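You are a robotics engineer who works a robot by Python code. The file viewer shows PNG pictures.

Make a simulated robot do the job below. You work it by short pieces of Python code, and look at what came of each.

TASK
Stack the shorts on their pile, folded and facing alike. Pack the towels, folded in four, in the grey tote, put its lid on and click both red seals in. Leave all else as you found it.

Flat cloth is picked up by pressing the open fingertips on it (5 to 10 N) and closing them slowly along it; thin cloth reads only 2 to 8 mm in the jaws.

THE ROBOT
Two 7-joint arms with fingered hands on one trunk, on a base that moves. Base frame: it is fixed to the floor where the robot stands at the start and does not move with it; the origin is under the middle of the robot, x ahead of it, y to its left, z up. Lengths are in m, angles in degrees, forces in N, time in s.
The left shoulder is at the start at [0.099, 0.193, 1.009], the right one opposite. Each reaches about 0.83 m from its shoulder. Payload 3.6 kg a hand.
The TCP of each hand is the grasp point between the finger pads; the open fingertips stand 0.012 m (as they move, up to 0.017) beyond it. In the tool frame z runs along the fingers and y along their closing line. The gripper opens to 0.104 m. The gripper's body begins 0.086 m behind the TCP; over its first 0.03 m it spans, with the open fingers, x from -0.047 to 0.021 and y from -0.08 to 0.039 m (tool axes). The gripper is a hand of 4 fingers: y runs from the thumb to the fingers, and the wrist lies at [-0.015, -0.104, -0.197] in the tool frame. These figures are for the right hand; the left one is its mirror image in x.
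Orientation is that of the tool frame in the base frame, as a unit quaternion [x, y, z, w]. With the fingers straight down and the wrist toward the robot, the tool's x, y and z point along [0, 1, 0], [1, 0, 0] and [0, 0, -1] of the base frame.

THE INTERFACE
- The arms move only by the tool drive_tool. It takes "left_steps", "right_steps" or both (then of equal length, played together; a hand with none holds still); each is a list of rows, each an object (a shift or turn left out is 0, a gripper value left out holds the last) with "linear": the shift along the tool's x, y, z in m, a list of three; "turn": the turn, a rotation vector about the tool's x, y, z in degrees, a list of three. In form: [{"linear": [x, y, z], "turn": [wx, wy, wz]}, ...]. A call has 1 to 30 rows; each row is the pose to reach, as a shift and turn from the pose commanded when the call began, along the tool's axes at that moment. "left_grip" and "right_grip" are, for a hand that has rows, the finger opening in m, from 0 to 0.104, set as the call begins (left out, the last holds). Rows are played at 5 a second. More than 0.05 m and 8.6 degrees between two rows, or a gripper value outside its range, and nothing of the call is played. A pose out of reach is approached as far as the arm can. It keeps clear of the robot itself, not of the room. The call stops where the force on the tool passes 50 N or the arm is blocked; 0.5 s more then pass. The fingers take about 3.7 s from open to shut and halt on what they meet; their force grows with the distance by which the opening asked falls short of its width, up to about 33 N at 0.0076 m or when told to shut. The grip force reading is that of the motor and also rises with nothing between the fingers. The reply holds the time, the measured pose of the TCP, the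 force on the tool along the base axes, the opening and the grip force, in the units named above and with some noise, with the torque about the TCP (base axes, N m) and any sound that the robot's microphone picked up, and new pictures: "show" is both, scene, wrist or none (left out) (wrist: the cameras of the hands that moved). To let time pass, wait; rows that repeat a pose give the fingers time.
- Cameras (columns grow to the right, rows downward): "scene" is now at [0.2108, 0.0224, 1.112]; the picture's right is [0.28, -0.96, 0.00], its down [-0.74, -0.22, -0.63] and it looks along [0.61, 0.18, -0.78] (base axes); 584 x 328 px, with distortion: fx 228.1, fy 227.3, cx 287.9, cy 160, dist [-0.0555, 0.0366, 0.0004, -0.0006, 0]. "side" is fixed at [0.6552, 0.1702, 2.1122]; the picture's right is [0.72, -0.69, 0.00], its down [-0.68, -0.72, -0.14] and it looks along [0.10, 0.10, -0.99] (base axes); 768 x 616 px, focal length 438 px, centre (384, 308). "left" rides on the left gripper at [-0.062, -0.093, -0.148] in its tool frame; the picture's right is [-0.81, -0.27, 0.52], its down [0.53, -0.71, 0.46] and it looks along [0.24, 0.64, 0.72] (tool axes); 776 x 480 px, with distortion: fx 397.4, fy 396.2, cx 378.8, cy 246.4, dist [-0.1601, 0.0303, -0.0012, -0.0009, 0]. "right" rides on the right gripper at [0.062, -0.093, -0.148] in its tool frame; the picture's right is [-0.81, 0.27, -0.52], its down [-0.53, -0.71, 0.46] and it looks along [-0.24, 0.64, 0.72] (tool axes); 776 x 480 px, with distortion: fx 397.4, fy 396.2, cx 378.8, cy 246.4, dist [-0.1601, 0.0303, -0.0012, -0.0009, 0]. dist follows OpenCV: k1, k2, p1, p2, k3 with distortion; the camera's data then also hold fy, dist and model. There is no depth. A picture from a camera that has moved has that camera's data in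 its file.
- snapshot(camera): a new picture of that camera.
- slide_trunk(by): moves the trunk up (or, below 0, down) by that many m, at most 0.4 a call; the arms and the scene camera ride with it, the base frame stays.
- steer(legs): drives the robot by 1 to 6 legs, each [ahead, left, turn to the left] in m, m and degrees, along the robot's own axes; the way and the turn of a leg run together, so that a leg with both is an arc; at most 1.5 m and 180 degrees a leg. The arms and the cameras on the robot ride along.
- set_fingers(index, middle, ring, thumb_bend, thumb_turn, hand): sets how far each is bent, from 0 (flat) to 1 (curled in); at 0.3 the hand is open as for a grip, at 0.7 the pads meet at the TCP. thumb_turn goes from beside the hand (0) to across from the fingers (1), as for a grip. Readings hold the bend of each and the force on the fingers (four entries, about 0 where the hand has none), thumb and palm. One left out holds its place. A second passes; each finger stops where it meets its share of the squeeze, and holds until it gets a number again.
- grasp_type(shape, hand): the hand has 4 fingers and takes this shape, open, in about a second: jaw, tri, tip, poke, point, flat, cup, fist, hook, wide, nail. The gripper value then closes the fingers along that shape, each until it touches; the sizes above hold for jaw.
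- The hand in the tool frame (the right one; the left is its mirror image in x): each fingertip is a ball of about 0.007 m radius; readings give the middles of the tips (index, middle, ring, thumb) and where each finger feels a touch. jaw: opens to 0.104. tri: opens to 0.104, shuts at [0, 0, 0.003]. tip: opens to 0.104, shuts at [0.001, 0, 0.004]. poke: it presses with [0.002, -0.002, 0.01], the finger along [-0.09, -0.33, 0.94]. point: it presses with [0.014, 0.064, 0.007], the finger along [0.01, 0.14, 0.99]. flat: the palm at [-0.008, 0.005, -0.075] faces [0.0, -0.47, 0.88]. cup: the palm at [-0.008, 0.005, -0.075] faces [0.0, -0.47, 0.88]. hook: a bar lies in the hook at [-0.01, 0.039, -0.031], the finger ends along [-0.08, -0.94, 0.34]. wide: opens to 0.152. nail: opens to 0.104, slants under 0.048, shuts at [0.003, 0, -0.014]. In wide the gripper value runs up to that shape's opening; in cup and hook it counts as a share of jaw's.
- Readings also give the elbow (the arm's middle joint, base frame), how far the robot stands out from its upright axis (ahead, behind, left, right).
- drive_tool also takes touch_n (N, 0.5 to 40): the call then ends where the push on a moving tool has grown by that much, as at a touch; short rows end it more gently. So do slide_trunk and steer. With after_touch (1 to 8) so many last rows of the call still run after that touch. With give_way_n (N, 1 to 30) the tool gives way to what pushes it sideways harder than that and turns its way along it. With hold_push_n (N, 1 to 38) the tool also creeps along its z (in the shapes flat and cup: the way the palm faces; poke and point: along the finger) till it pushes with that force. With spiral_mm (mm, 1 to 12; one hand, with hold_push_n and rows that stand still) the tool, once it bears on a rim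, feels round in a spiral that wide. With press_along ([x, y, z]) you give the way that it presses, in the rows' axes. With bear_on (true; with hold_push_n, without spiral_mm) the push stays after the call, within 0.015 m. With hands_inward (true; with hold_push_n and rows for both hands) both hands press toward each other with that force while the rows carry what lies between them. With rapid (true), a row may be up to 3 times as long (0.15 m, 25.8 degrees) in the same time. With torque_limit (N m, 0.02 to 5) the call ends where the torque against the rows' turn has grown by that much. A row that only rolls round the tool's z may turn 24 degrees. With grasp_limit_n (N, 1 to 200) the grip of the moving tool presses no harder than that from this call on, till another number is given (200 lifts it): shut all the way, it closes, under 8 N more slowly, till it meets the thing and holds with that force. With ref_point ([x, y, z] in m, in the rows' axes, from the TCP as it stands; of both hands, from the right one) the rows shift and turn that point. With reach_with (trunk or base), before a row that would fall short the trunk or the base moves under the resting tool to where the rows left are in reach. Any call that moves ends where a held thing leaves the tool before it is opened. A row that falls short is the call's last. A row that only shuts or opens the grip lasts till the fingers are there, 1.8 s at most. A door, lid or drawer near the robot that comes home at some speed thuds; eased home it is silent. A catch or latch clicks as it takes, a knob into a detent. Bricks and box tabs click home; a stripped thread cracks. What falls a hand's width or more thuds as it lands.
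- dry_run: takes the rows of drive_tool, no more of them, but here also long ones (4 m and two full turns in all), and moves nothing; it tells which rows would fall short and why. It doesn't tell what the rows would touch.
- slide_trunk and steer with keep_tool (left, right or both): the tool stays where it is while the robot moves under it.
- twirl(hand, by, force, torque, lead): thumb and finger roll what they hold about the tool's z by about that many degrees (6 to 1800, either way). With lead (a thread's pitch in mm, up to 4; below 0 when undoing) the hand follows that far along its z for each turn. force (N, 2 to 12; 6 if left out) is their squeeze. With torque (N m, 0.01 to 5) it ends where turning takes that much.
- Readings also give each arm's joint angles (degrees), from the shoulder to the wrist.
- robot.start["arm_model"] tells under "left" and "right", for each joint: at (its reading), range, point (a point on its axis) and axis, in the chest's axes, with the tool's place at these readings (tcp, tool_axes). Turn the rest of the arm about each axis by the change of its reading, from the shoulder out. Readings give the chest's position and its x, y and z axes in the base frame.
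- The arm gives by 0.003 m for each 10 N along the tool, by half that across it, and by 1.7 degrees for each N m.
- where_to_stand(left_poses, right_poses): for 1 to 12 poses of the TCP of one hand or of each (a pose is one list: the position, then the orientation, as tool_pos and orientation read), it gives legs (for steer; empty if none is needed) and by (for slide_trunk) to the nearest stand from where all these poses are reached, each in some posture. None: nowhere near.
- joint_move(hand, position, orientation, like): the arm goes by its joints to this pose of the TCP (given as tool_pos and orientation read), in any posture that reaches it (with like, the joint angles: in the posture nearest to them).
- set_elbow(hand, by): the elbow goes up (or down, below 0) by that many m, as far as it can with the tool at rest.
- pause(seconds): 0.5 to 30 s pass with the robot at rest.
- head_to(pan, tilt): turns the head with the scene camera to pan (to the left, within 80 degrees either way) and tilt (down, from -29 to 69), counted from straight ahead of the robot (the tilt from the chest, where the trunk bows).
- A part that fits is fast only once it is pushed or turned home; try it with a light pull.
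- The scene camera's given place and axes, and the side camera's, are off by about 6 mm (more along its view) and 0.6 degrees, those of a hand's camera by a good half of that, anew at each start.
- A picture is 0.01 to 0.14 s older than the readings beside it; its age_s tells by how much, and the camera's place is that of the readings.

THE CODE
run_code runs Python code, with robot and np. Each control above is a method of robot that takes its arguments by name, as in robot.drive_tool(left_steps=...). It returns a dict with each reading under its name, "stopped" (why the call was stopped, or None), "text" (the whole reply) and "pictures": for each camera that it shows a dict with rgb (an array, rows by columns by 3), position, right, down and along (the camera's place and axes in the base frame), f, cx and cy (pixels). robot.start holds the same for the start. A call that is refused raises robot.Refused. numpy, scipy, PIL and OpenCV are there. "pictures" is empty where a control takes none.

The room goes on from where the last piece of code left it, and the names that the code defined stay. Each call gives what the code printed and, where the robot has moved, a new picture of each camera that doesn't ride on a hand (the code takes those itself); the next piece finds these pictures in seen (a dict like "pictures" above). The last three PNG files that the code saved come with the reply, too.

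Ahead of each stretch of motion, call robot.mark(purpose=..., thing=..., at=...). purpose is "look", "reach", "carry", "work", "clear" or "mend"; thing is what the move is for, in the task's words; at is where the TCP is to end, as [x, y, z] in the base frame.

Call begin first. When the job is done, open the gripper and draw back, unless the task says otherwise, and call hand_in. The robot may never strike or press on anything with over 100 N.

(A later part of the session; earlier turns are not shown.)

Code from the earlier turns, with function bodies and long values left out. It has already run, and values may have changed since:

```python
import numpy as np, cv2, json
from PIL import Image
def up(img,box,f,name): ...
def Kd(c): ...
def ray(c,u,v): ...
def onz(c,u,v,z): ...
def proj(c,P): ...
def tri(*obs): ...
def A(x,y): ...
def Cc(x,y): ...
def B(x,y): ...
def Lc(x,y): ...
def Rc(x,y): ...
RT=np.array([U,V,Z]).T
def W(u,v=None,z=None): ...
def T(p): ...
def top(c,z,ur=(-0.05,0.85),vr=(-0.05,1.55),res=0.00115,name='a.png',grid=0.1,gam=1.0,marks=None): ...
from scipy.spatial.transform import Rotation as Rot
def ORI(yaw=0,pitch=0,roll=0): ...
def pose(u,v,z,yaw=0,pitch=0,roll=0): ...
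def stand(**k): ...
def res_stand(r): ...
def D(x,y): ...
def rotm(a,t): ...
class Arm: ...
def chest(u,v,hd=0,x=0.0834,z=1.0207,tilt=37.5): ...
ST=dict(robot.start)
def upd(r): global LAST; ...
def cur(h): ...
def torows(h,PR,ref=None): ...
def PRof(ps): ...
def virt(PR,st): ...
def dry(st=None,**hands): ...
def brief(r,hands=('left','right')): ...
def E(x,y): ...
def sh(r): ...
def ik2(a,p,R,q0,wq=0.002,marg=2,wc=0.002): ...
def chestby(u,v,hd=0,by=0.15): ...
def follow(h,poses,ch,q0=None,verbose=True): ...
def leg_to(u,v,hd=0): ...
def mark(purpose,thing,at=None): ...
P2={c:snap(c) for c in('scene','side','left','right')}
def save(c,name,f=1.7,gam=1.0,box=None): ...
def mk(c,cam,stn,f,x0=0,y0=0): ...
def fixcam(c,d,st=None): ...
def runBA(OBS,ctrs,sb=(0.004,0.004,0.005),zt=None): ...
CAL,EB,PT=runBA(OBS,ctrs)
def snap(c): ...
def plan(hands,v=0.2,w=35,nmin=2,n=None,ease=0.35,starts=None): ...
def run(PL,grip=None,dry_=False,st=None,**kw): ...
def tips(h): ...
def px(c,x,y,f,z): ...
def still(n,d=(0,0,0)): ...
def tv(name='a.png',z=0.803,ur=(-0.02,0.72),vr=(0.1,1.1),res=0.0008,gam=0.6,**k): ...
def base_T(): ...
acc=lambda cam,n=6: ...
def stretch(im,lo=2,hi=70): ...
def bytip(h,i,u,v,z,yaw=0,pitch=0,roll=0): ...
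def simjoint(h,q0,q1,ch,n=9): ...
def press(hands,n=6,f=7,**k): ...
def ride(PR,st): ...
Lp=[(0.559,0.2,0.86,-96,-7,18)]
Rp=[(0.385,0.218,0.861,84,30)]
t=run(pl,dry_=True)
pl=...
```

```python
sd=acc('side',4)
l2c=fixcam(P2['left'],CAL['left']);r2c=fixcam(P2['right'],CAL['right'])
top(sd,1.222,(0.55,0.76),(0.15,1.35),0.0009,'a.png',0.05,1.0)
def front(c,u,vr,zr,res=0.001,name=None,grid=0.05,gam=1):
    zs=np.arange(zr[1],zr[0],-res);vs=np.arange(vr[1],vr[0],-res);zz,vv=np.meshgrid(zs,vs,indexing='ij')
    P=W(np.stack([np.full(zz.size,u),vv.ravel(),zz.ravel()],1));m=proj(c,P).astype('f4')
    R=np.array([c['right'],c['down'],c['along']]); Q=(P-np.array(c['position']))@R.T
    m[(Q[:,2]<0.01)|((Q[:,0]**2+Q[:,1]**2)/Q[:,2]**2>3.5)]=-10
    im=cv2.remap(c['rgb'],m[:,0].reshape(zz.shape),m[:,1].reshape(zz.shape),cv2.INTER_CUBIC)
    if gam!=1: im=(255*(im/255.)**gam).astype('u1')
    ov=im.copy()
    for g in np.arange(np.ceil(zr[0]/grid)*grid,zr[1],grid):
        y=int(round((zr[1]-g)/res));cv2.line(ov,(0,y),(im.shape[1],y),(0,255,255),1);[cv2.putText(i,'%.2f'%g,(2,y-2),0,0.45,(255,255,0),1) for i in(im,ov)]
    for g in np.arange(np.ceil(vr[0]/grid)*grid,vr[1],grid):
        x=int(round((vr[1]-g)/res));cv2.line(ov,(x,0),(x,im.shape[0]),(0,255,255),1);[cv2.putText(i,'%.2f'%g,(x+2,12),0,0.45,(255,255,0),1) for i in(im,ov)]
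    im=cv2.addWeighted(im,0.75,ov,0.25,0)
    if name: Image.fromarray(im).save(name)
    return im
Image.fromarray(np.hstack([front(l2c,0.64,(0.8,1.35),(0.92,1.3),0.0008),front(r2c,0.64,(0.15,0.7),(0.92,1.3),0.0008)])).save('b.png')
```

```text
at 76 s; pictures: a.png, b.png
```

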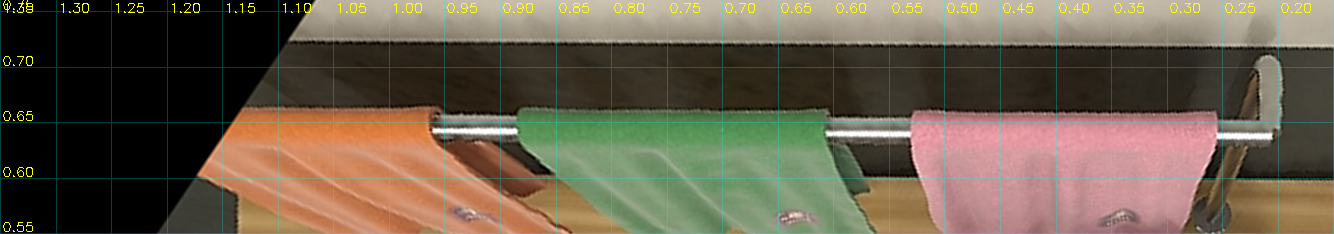

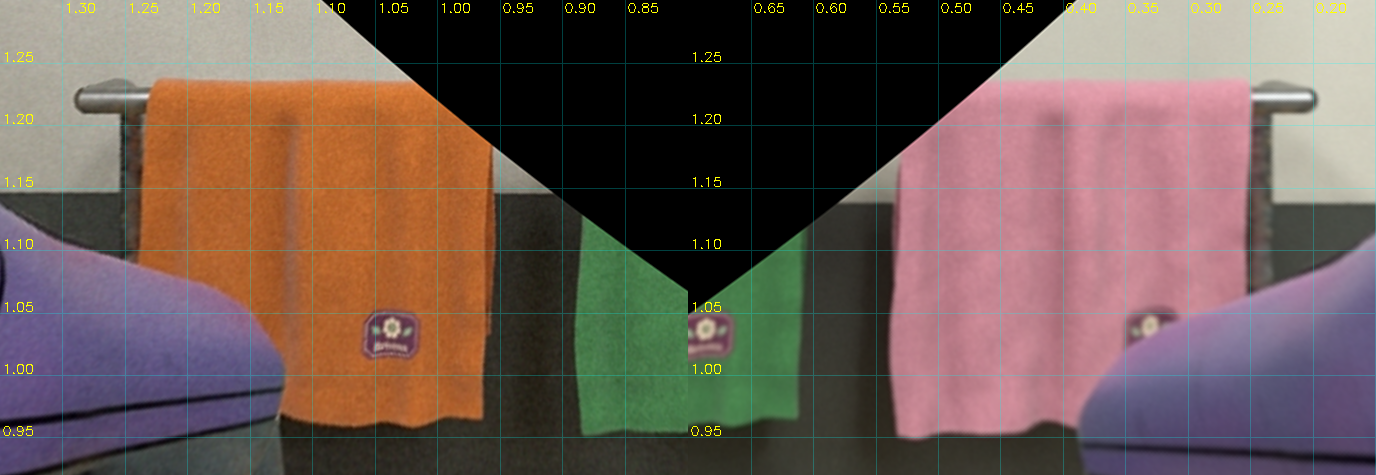

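```python
VC=0.393
mark('reach','towels',(0.642,VC+0.1,1.221))
r=upd(robot.steer(legs=[leg_to(-0.13,VC,0)]));brief(r);print(base_T())
tv('a.png',z=0.83,ur=(0.2,0.72),vr=(0.1,0.7),res=0.0006)
Lp=[(0.50,VC+0.06,1.02,-38,45),(0.53,VC+0.1,1.16,-8,85),(0.585,VC+0.1,1.211,0,100)]
Rp=[(0.45,VC-0.11,1.02,42,55),(0.53,VC-0.1,1.16,8,88),(0.585,VC-0.1,1.211,0,100)]
pl=plan(dict(left=Lp,right=Rp),v=0.2,w=34)
t=run(pl,dry_=True);print(len(pl['left']),t)
o=follow('left',pl['left'][::3]+pl['left'][-1:],chestby(*base_T()));o=follow('right',pl['right'][::3]+pl['right'][-1:],chestby(*base_T()))
```

```text
t 78.1 stopped: None
left T [0.5436 0.2977 0.8947] F [-0.1 -0.  -0.3] w 0.0551 gf 0.0 q [110, 0, -82, 44, 85, -53, -42] ff [0.0, 0.0, 0.0, 0.0, 0.0, 0.1]
right T [0.3779 0.2586 0.8965] F [ 0.4  0.3 -0.1] w 0.0554 gf 0.1 q [88, 48, -63, 78, 132, -74, -83] ff [0.1, 0.1, 0.0, 0.0, 0.0, 0.1]
[-0.13012279  0.39286717  0.07897473]
23 every row is in reach
l [0.538 0.31  0.901] err 0.000 0.0 [109, 6, -82, 53, 83, -50, -36] elbow [0.25 0.59 1.1 ] sw 0.563
l [0.524 0.35  0.922] err 0.000 0.0 [106, 21, -78, 74, 77, -44, -20] elbow [0.24 0.67 1.09] sw 0.515
l [0.51  0.396 0.954] err 0.000 0.0 [98, 35, -70, 91, 68, -35, -3] elbow [0.2  0.74 1.06] sw 0.463
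l [0.501 0.44  0.999] err 0.000 0.0 [84, 43, -54, 104, 51, -29, 15] elbow [0.15 0.78 1.03] sw 0.418
l [0.502 0.469 1.055] err 0.000 0.0 [67, 38, -33, 112, 29, -29, 25] elbow [0.12 0.76 0.96] sw 0.385
l [0.515 0.488 1.114] err 0.000 0.0 [57, 18, -17, 114, 2, -27, 23] elbow [0.11 0.67 0.9 ] sw 0.375
l [0.531 0.493 1.163] err 0.000 0.0 [57, 0, -10, 108, -15, -13, 18] elbow [0.11 0.58 0.89] sw 0.399
l [0.57  0.493 1.2  ] err 0.000 0.0 [64, -12, -1, 93, -17, 6, 6] elbow [0.14 0.52 0.92] sw 0.457
l [0.585 0.493 1.211] err 0.000 0.0 [68, -13, 0, 86, -10, 12, -2] elbow [0.16 0.52 0.93] sw 0.479
r [0.381 0.26  0.902] err 0.000 0.0 [84, 49, -57, 80, 130, -71, -80] elbow [ 0.14 -0.02  1.04] sw 0.497
r [0.394 0.266 0.923] err 0.000 0.0 [76, 53, -49, 89, 130, -59, -74] elbow [ 0.11 -0.03  1.03] sw 0.470
r [0.412 0.273 0.955] err 0.000 0.0 [67, 56, -41, 99, 128, -40, -65] elbow [ 0.08 -0.05  1.01] sw 0.433
r [0.438 0.28  0.999] err 0.000 0.0 [68, 60, -46, 111, 120, -11, -52] elbow [ 0.07 -0.06  1.03] sw 0.390
r [0.468 0.287 1.054] err 0.000 0.0 [83, 61, -66, 118, 139, 23, -70] elbow [ 0.09 -0.06  1.06] sw 0.360
r [0.499 0.292 1.114] err 0.000 0.0 [82, 50, -63, 116, 131, 44, -75] elbow [ 0.13 -0.02  1.03] sw 0.367
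r [0.532 0.293 1.163] err 0.000 0.0 [84, 39, -61, 106, 119, 52, -75] elbow [0.16 0.02 1.02] sw 0.406
r [0.572 0.293 1.2  ] err 0.000 0.0 [89, 31, -61, 92, 107, 54, -69] elbow [0.19 0.06 1.02] sw 0.460
r [0.585 0.293 1.211] err 0.000 0.0 [91, 28, -61, 86, 103, 55, -66] elbow [0.2  0.08 1.03] sw 0.478
at 78 s; pictures: scene, side, a.png
```

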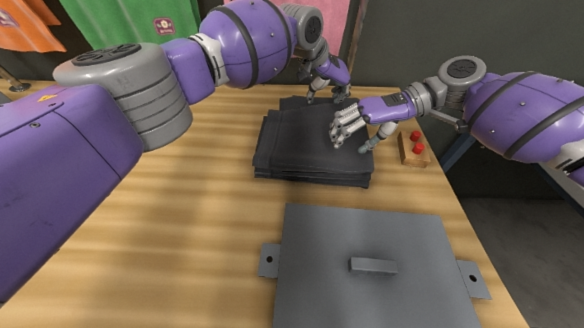

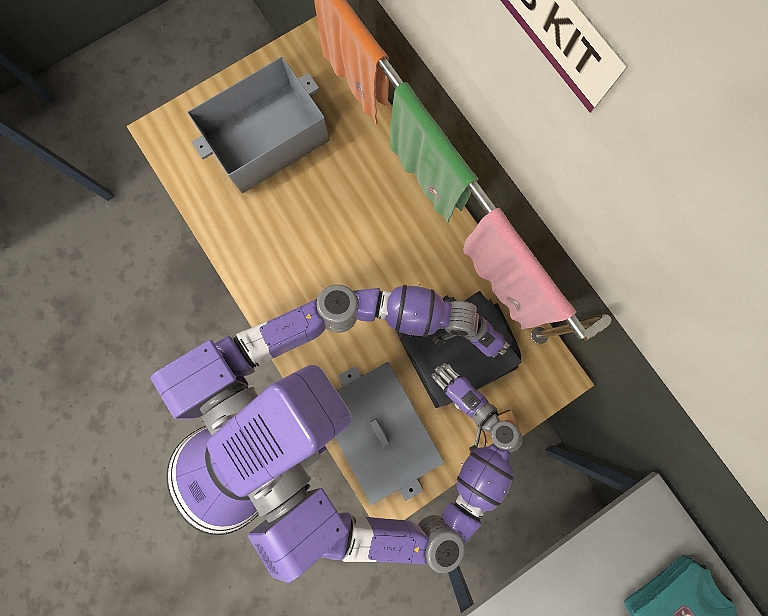

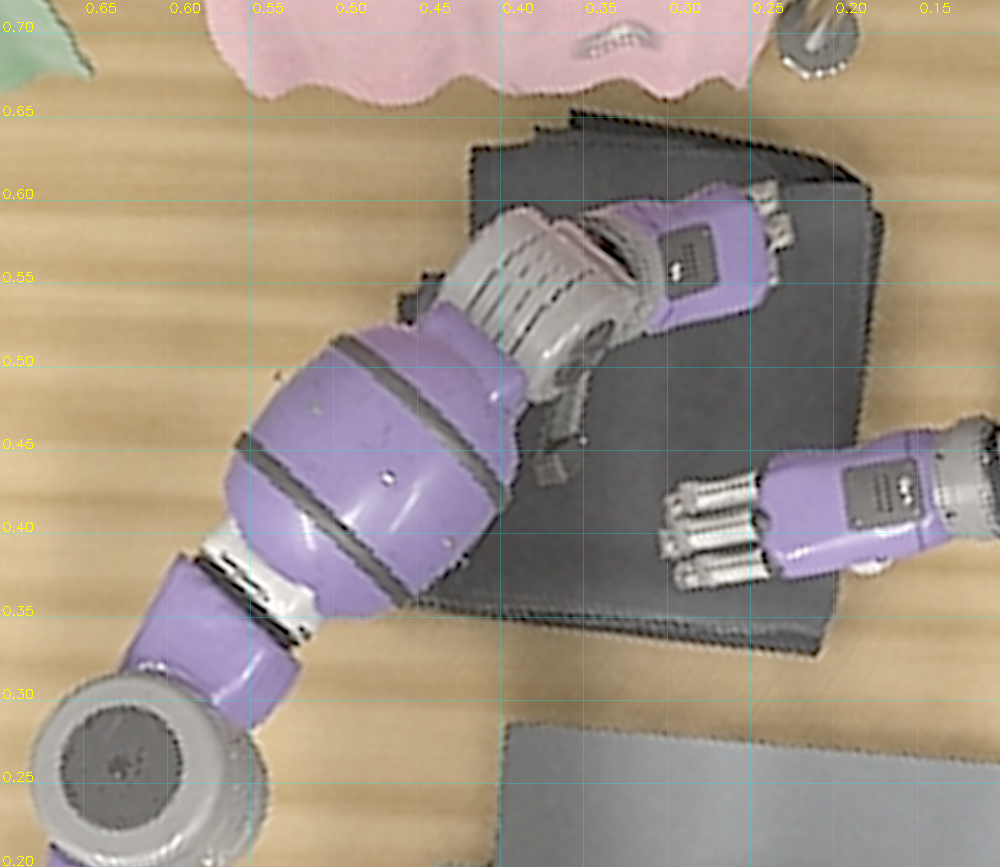

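```python
Lp=[(0.51,VC+0.05,0.99,-28,12),(0.53,VC+0.1,1.13,0,50),(0.585,VC+0.1,1.221,0,88)]
Rp=[(0.44,VC-0.115,0.99,35,22),(0.53,VC-0.1,1.13,0,50),(0.585,VC-0.1,1.221,0,88)]
pl=plan(dict(left=Lp,right=Rp),v=0.2,w=36)
t=run(pl,dry_=True);print(len(pl['left']),t)
o=follow('left',pl['left'][::3]+pl['left'][-1:],chestby(*base_T()));o2=follow('right',pl['right'][::3]+pl['right'][-1:],chestby(*base_T()))
if t.startswith('every') and min(x[3][2] for x in o+o2)>0.93 and max(x[2][5] for x in o+o2)<-8:
    r=run(pl,grip=dict(left=0.048,right=0.048));print(T(ST['left_elbow']),T(ST['right_elbow']))
    P4={c:snap(c) for c in('left','right','side')}
    save(P4['left'],'a.png',1.5);save(P4['right'],'b.png',1.5)
```

```text
25 every row is in reach
l [0.54  0.309 0.898] err 0.000 0.0 [110, 4, -83, 51, 83, -52, -35] elbow [0.25 0.58 1.1 ] sw 0.567
l [0.528 0.346 0.911] err 0.000 0.0 [109, 15, -82, 67, 74, -50, -14] elbow [0.25 0.64 1.1 ] sw 0.532
l [0.517 0.387 0.935] err 0.000 0.0 [108, 25, -79, 81, 65, -52, 8] elbow [0.23 0.69 1.1 ] sw 0.494
l [0.511 0.43  0.973] err 0.000 0.0 [108, 33, -75, 92, 58, -56, 27] elbow [0.21 0.73 1.11] sw 0.460
l [0.513 0.465 1.03 ] err 0.000 0.0 [108, 39, -70, 102, 45, -64, 48] elbow [0.2  0.76 1.11] sw 0.424
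l [0.524 0.49  1.104] err 0.000 0.0 [105, 39, -67, 113, 13, -74, 68] elbow [0.2  0.76 1.1 ] sw 0.382
l [0.54  0.493 1.158] err 0.000 0.0 [102, 38, -67, 112, -9, -69, 75] elbow [0.2  0.76 1.09] sw 0.383
l [0.563 0.493 1.194] err 0.000 0.0 [100, 36, -67, 106, -29, -61, 85] elbow [0.2  0.75 1.08] sw 0.410
l [0.585 0.493 1.221] err 0.000 0.0 [100, 33, -68, 95, -50, -57, 99] elbow [0.21 0.73 1.07] sw 0.449
l [0.585 0.493 1.221] err 0.000 0.0 [100, 33, -68, 95, -50, -56, 99] elbow [0.21 0.73 1.07] sw 0.449
r [0.38  0.26  0.899] err 0.000 0.0 [85, 50, -59, 82, 129, -70, -78] elbow [ 0.14 -0.02  1.04] sw 0.493
r [0.389 0.264 0.912] err 0.000 0.0 [84, 55, -58, 93, 121, -56, -62] elbow [ 0.12 -0.04  1.05] sw 0.456
r [0.404 0.269 0.935] err 0.000 0.0 [86, 59, -60, 105, 104, -41, -33] elbow [ 0.1  -0.05  1.07] sw 0.414
r [0.429 0.275 0.973] err 0.000 0.0 [85, 57, -54, 114, 67, -45, 10] elbow [ 0.11 -0.05  1.06] sw 0.376
r [0.466 0.284 1.029] err 0.000 0.0 [87, 47, -49, 119, 37, -64, 41] elbow [ 0.15 -0.01  1.05] sw 0.357
r [0.514 0.292 1.104] err 0.000 0.0 [91, 35, -50, 116, 7, -76, 55] elbow [0.19 0.04 1.04] sw 0.367
r [0.547 0.293 1.158] err 0.000 0.0 [91, 32, -50, 111, -10, -66, 61] elbow [0.2  0.06 1.04] sw 0.389
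r [0.569 0.293 1.194] err 0.000 0.0 [89, 30, -50, 104, -30, -54, 71] elbow [0.2  0.07 1.03] sw 0.415
r [0.585 0.293 1.221] err 0.000 0.0 [88, 27, -50, 95, -54, -47, 89] elbow [0.2  0.08 1.02] sw 0.448
r [0.585 0.293 1.221] err 0.000 0.0 [88, 27, -50, 95, -54, -47, 89] elbow [0.2  0.08 1.02] sw 0.448
Traceback (most recent call last):
  File "code47", line 8, in <module>
    r=run(pl,grip=dict(left=0.048,right=0.048));print(T(ST['left_elbow']),T(ST['right_elbow']))
  File "code16", line 35, in run
    r=upd(robot.drive_tool(**k,**kw));brief(r,list(PL));return r
          ~~~~~~~~~~~~~~~~^^^^^^^^^^
Refused: row 14 steps farther than a row can; nothing moved
at 78 s; pictures: scene, side
```

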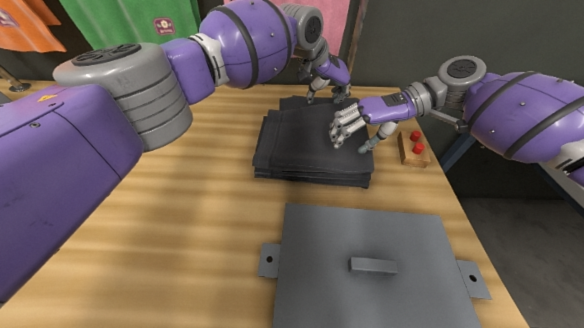

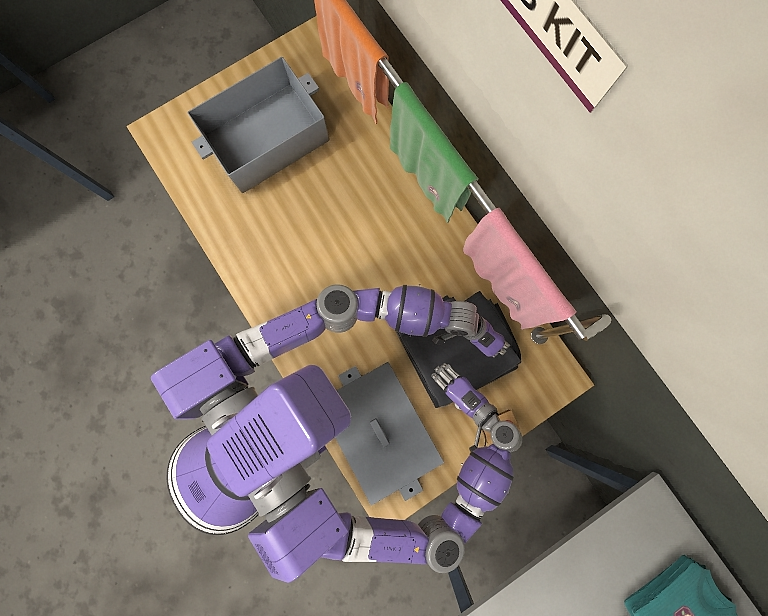

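```python
_plan=plan
def plan(hands,**k):
    pl=_plan(hands,**k)
    while True:
        ok=True
        for h,PR in pl.items():
            seq=[cur(h) if not k.get('starts') else k['starts'][h]]+PR
            for a,b in zip(seq,seq[1:]):
                if np.linalg.norm(a[0]-b[0])>0.048 or np.degrees(Rot.from_matrix(a[1].T@b[1]).magnitude())>8.2: ok=False
        if ok: return pl
        k['n']=len(PR)+1;pl=_plan(hands,**k)
pl=plan(dict(left=Lp,right=Rp),v=0.2,w=36,ease=0.25)
t=run(pl,dry_=True);print(len(pl['left']),t)
if t.startswith('every'):
    r=run(pl,grip=dict(left=0.048,right=0.048));print(T(ST['left_elbow']),T(ST['right_elbow']))
    P4={c:snap(c) for c in('left','right','side')}
    save(P4['left'],'a.png',1.5);save(P4['right'],'b.png',1.5)
```

```text
28 every row is in reach
t 84.7 stopped: None
left T [0.5854 0.4934 1.2209] F [-0.5 -0.6  0. ] w 0.0468 gf 0.1 q [106, 34, -76, 95, -47, -60, 103] ff [0.0, 0.1, 0.0, 0.0, 0.1, 0.1]
right T [0.5845 0.2928 1.2203] F [ 0.2  0.3 -0.4] w 0.0479 gf 0.0 q [100, 33, -67, 95, -49, -56, 98] ff [0.0, 0.0, 0.0, 0.1, 0.0, 0.0]
    left joints allow a turn about the tool's z of: [120.0, -170.0] | right joints allow a turn about the tool's z of: [170.0, -110.0]
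[0.210267   0.73670468 1.092     ] [0.20878165 0.05407609 1.068     ]
at 85 s; pictures: scene, side, a.png, b.png
```

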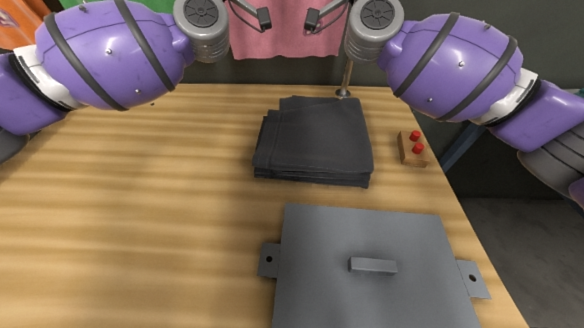

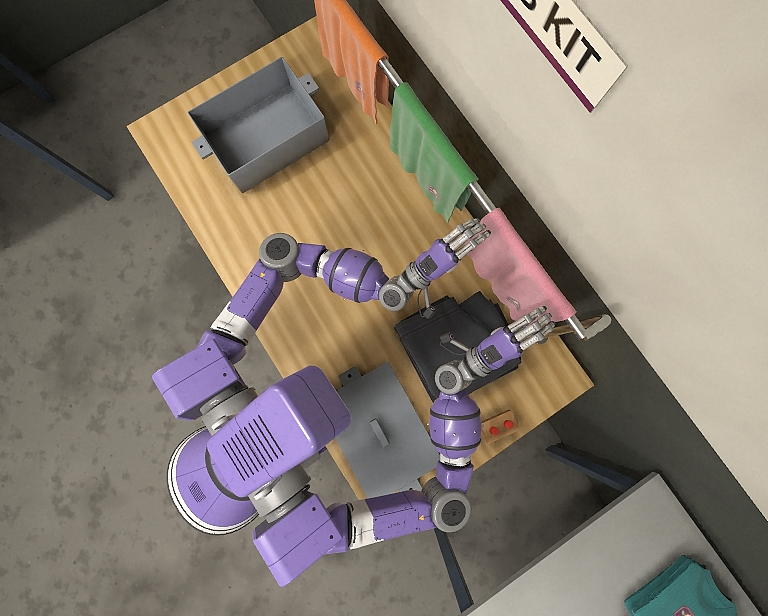

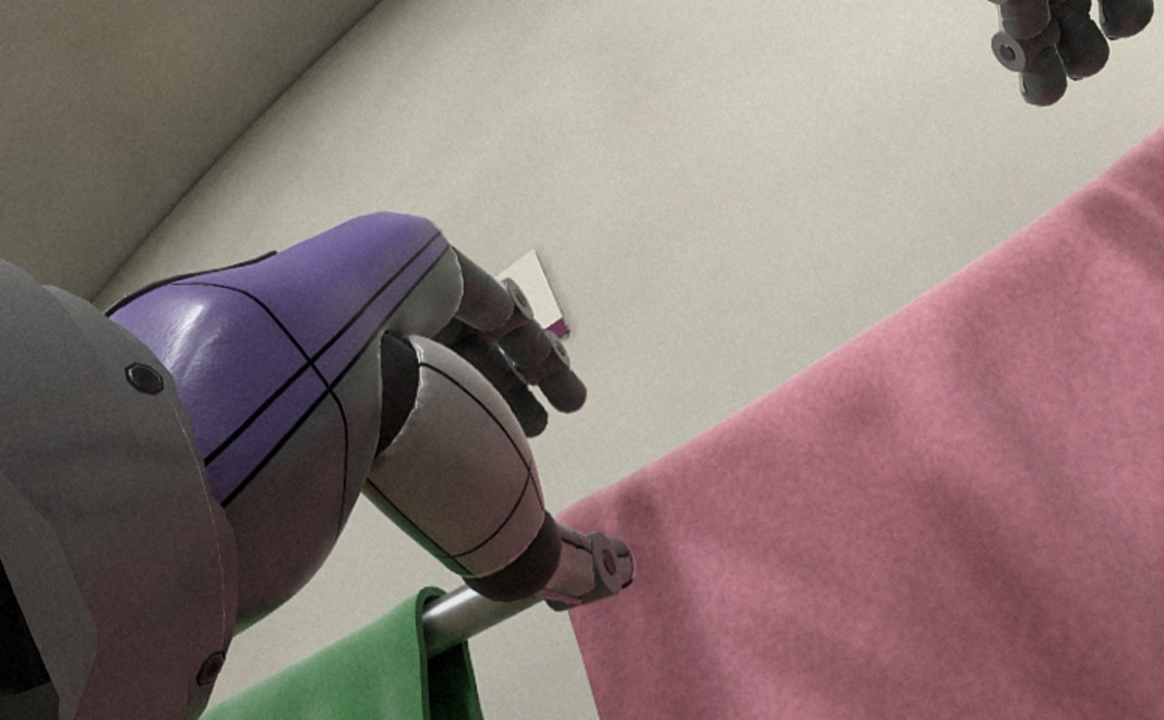

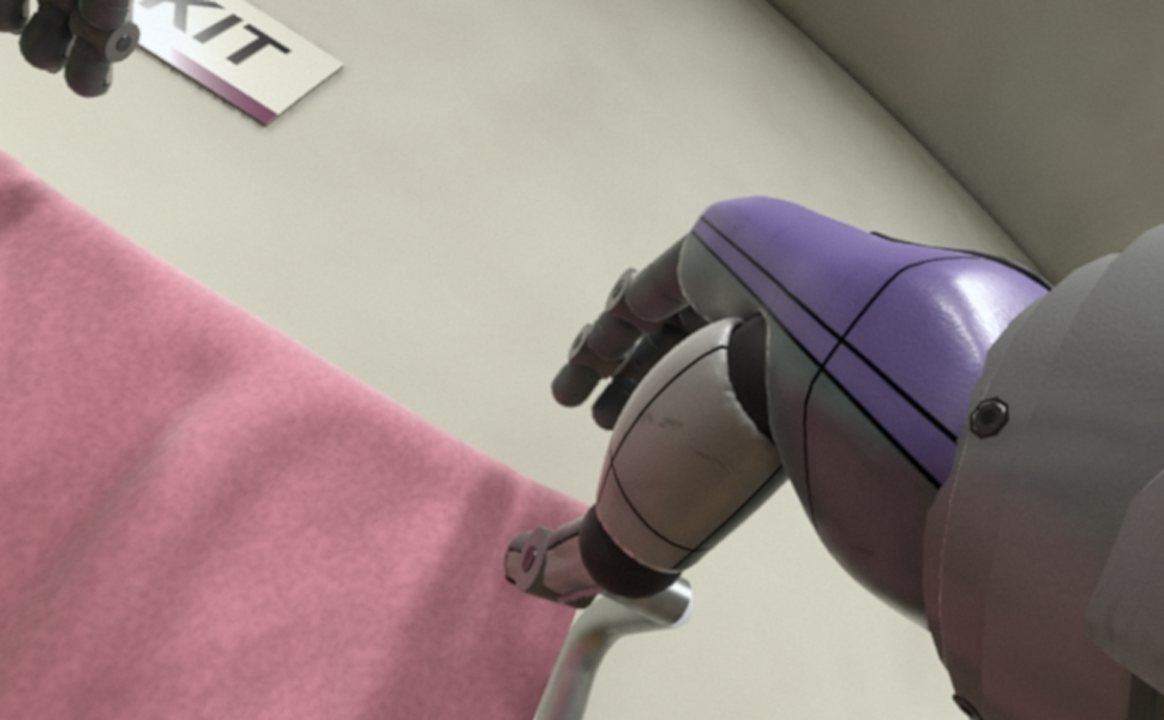

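```python
def uzline(c,x,y,f):
    o,r=ray(c,(x+.5)/f-.5,(y+.5)/f-.5);o=T(o);r=r@RT
    n=np.array([-r[2],r[0]]);n/=np.linalg.norm(n);return o[[0,2]],n,o[1]+r[1]*(0.644-o[0])/r[0]
for name,c,f,pts in [('L towel',P4['left'],1.5,[(600,491),(750,404),(900,311),(1050,207)]),('R towel',P4['right'],1.5,[(100,212),(300,345),(500,464)]),('L rail',P4['left'],1.5,[(450,592),(445,650),(500,621)])]:
    for p in pts:
        o,n,v=uzline(c,*p,f);print(name,round(v,3),round(float(n@(o-np.array([0.644,1.221]))),4),n.round(2))
sd=acc('side',4)
top(sd,1.221,(0.6,0.69),(0.15,0.65),0.0004,'a.png',0.01,1.0)
im=P4['left']['rgb'];up(im,(250,360,400,480),7,'b.png')
print(tips('left'),tips('right'))
```

```text
L towel 0.51 0.0159 [-0.46  0.89]
L towel 0.439 0.0154 [-0.46  0.89]
L towel 0.373 0.0155 [-0.46  0.89]
L towel 0.303 0.0173 [-0.47  0.88]
R towel 0.481 0.0209 [-0.47  0.88]
R towel 0.389 0.0191 [-0.46  0.89]
R towel 0.298 0.0193 [-0.46  0.89]
L rail 0.594 0.0094 [-0.44  0.9 ]
L rail 0.603 -0.0124 [-0.35  0.94]
L rail 0.572 -0.0116 [-0.35  0.94]
[[0.5903 0.4866 1.2516]
 [0.5903 0.5046 1.2518]
 [0.5877 0.5202 1.2529]
 [0.5872 0.4937 1.189 ]] [[0.589  0.2982 1.2514]
 [0.5895 0.2821 1.2525]
 [0.5862 0.2642 1.2525]
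 [0.5867 0.293  1.188 ]]
at 85 s; pictures: a.png, b.png
```

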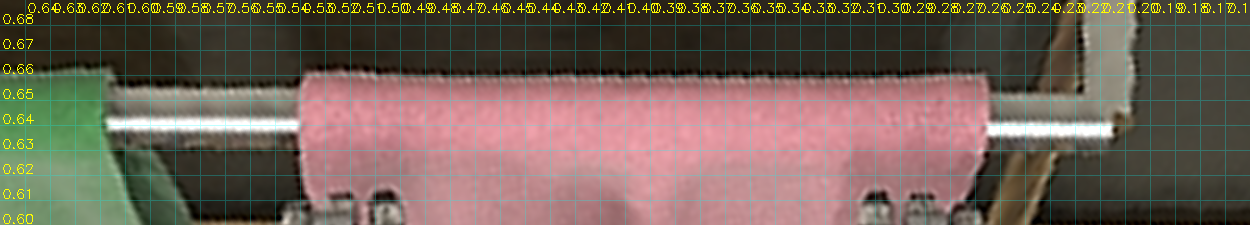

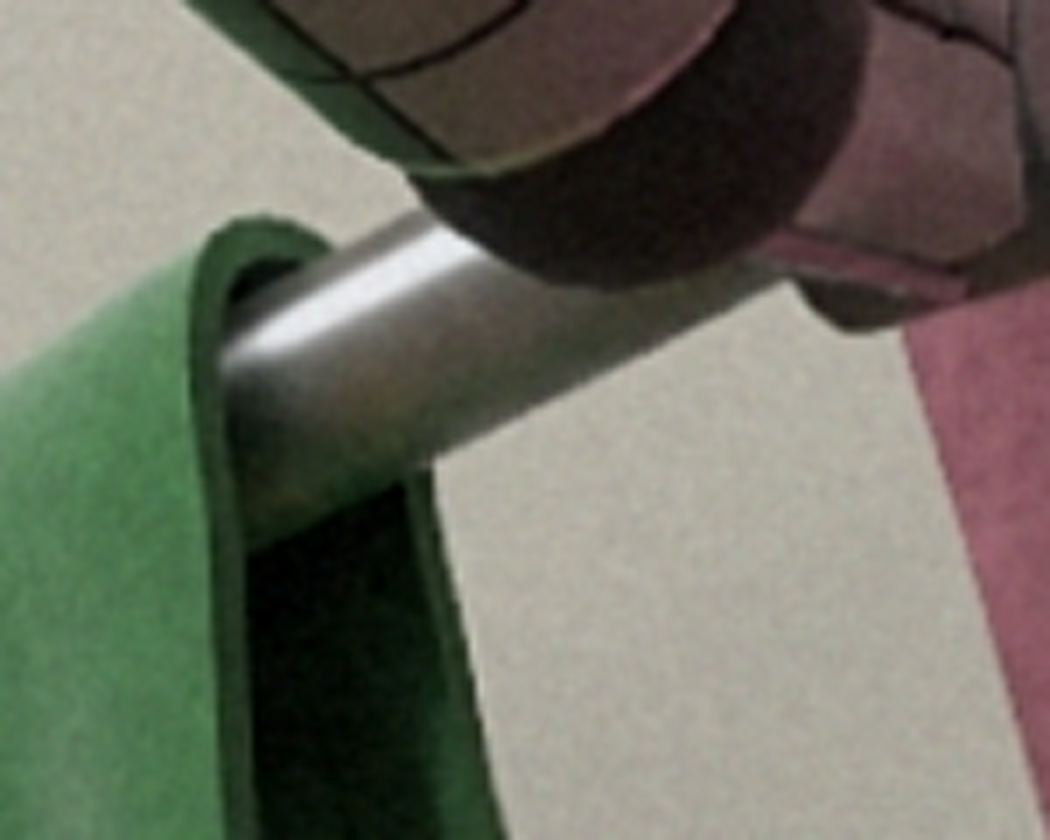

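```python
Lp=[(0.6425,VC+0.1,1.2208,0,90)];Rp=[(0.6415,VC-0.1,1.2212,0,90)]
pl=plan(dict(left=Lp,right=Rp),v=0.07)
r=run(pl);print(tips('left'),tips('right'))
mark('work','towels',Lp[-1])
r=upd(robot.drive_tool(left_steps=still(3),right_steps=still(3),left_grip=0,right_grip=0,grasp_limit_n=8));brief(r);print(tips('left'),tips('right'))
P4={c:snap(c) for c in('left','right')}
save(P4['left'],'a.png',1.5,0.8);save(P4['right'],'b.png',1.5,0.8)
```

```text
t 86.2 stopped: None
left T [0.6428 0.4923 1.2212] F [-0.9 -0.6  0.2] w 0.047 gf 0.1 q [107, 27, -76, 76, -56, -53, 115] ff [0.2, 0.0, 0.0, 0.0, 0.0, 0.0]
right T [0.6423 0.2926 1.2219] F [-0.2  0.5  0.2] w 0.0479 gf 0.1 q [102, 25, -67, 76, -61, -49, 111] ff [0.1, 0.0, 0.0, 0.1, 0.1, 0.0]
    left joints allow a turn about the tool's z of: [320.0, -170.0] | right joints allow a turn about the tool's z of: [170.0, -320.0]
[[0.6465 0.4855 1.2521]
 [0.6466 0.5035 1.2522]
 [0.6441 0.5191 1.2533]
 [0.6457 0.4926 1.1894]] [[0.6451 0.2983 1.2531]
 [0.6456 0.2822 1.2544]
 [0.6423 0.2643 1.2544]
 [0.646  0.2926 1.1897]]
t 88.7 stopped: None
left T [0.6424 0.4929 1.2234] F [ 0.9 -0.7  4.5] w 0.0157 gf 7.8 q [108, 27, -76, 76, -56, -53, 115] ff [0.0, 0.1, 0.0, 0.0, 0.0, 0.1]
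right T [0.6415 0.2928 1.2247] F [0.9 0.6 4.3] w 0.0149 gf 7.8 q [102, 25, -67, 76, -60, -49, 111] ff [0.0, 0.1, 0.0, 0.0, 0.0, 0.0]
    left joints allow a turn about the tool's z of: [320.0, -170.0] | right joints allow a turn about the tool's z of: [170.0, -320.0]
[[0.6468 0.4868 1.2392]
 [0.6475 0.5032 1.2397]
 [0.6446 0.5204 1.2396]
 [0.6458 0.493  1.1998]] [[0.6472 0.2992 1.2377]
 [0.6462 0.2813 1.2388]
 [0.6434 0.2655 1.2394]
 [0.6458 0.2917 1.2007]]
at 89 s; pictures: scene, side, a.png, b.png
```

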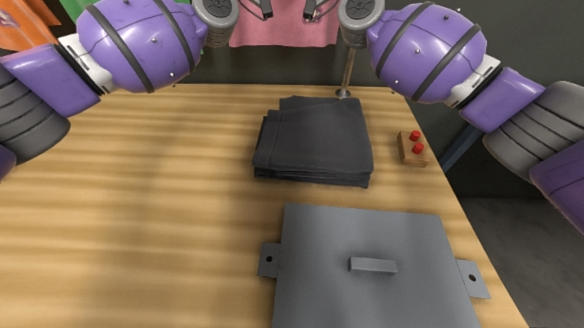

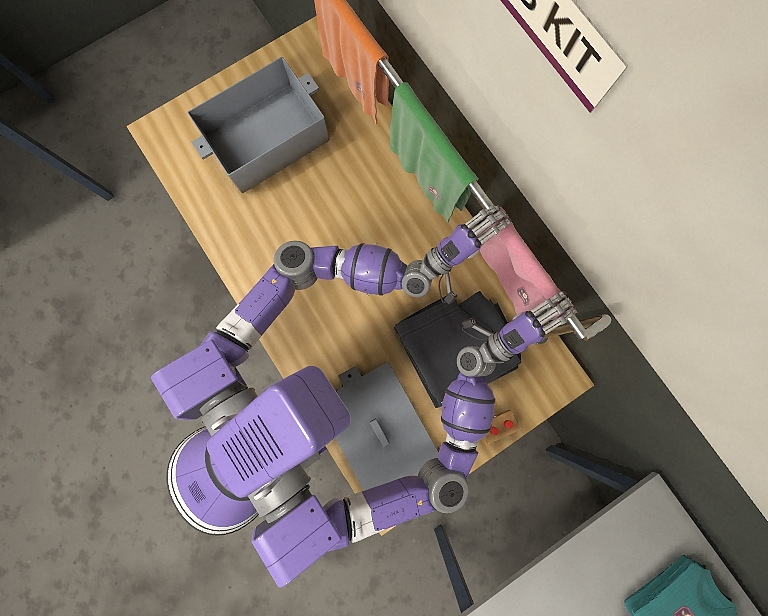

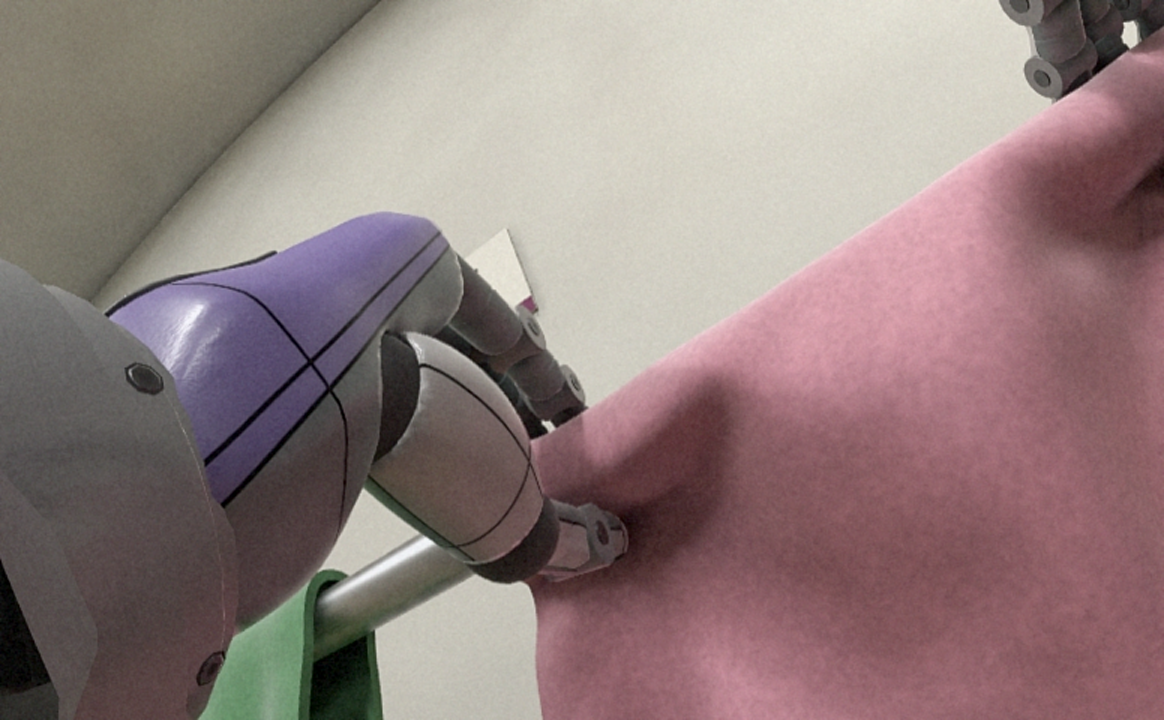

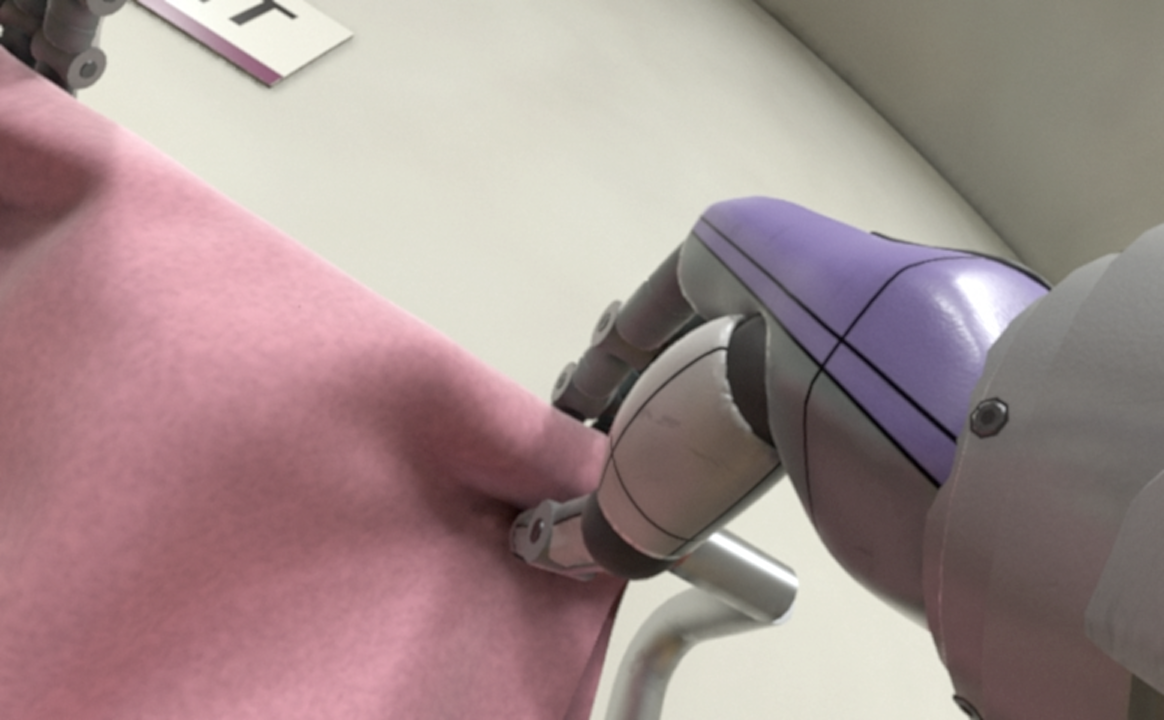

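```python
def rows(pts): return [dict(linear=[float(x) for x in p],turn=[0,0,0]) for p in pts]
pull=[(0,0.002*min(1,(i+1)/3),-0.028*(i+1)/14) for i in range(14)]
mark('work','towels',(0.615,VC+0.1,1.222))
r=upd(robot.drive_tool(left_steps=rows(pull),right_steps=rows(pull)));brief(r);print(tips('left'),tips('right'))
P4={c:snap(c) for c in('left','right')}
save(P4['left'],'a.png',1.5,0.8);save(P4['right'],'b.png',1.5,0.8)
```

```text
t 92.0 stopped: None
left T [0.6147 0.4925 1.2236] F [-0.8 -0.7  0.9] w 0.0099 gf 8.1 q [106, 30, -75, 85, -53, -56, 109] ff [0.0, 0.0, 0.0, 0.1, 0.0, 0.0]
right T [0.6138 0.2924 1.2243] F [ 0.2  0.7 -0.1] w 0.0067 gf 7.8 q [101, 29, -68, 85, -56, -53, 106] ff [0.0, 0.1, 0.0, 0.0, 0.0, 0.0]
    left joints allow a turn about the tool's z of: [320.0, -170.0] | right joints allow a turn about the tool's z of: [170.0, -320.0]
[[0.6176 0.4866 1.231 ]
 [0.6182 0.5036 1.2312]
 [0.615  0.52   1.2318]
 [0.6156 0.4926 1.2119]] [[0.6175 0.2987 1.2289]
 [0.6168 0.283  1.2308]
 [0.6131 0.2648 1.2315]
 [0.6155 0.293  1.2111]]
at 92 s; pictures: scene, side, a.png, b.png
```

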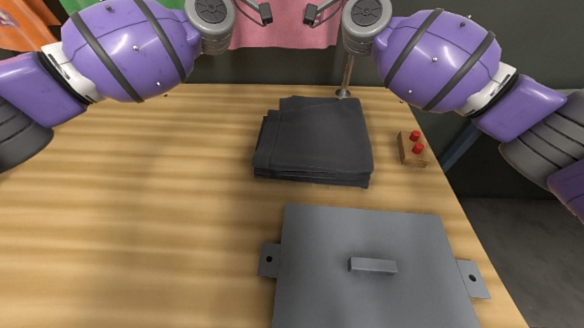

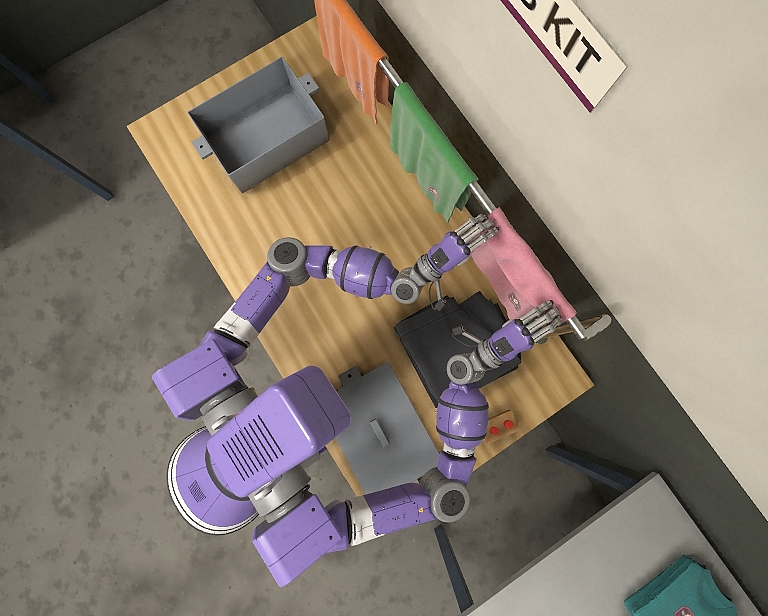

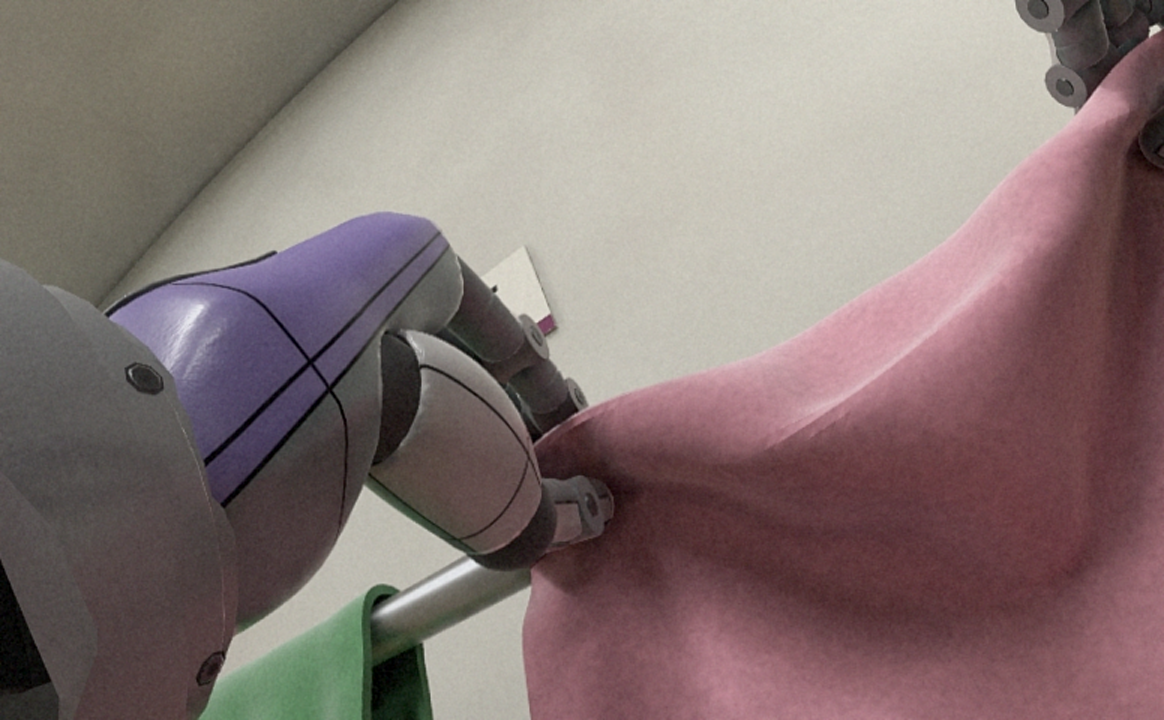

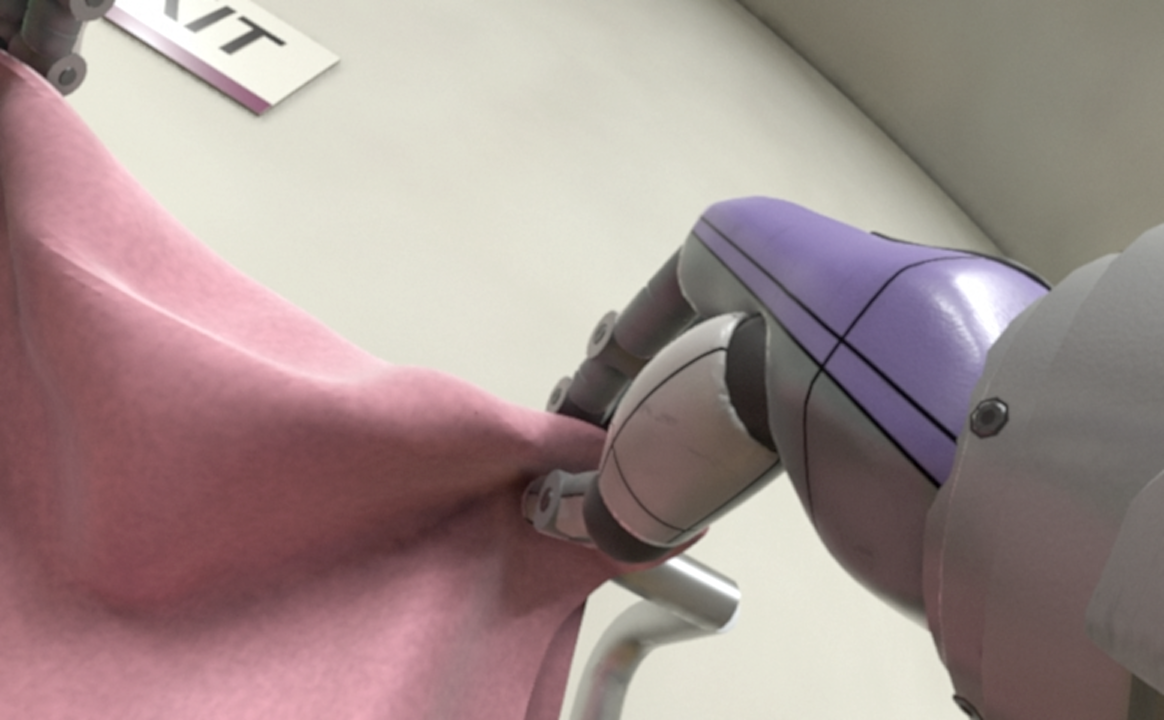

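```python
Lp=[(0.56,VC+0.103,1.235,0,80),(0.465,VC+0.104,1.225,0,58)];Rp=[(0.56,VC-0.103,1.235,0,80),(0.465,VC-0.104,1.225,0,58)]
pl=plan(dict(left=Lp,right=Rp),v=0.075,w=25,ease=0.7)
t=run(pl,dry_=True);print(len(pl['left']),t)
if t.startswith('every'):
    mark('carry','towels',Lp[-1])
    r=run(pl,grip=dict(left=0,right=0),grasp_limit_n=22)
    P4={c:snap(c) for c in('left','right','scene')}
    save(P4['left'],'a.png',1.3,0.8);save(P4['right'],'b.png',1.3,0.8);save(P4['scene'],'c.png',2.2)
```

```text
14 every row is in reach
t 97.3 stopped: None
left T [0.4649 0.4969 1.2244] F [-0.1 -0.7 -0.2] w 0.0 gf 21.8 q [117, 44, -68, 127, 8, -83, 73] ff [0.1, 0.1, 0.0, 0.1, 0.0, 0.0]
right T [0.465  0.2888 1.2244] F [ 0.6  0.5 -0.4] w 0.0 gf 22.5 q [111, 42, -61, 127, 6, -84, 68] ff [0.0, 0.1, 0.1, 0.0, 0.0, 0.0]
    left joints allow a turn about the tool's z of: [250.0, -40.0] | right joints allow a turn about the tool's z of: [40.0, -250.0]
at 97 s; pictures: scene, side, a.png, b.png, c.png
```

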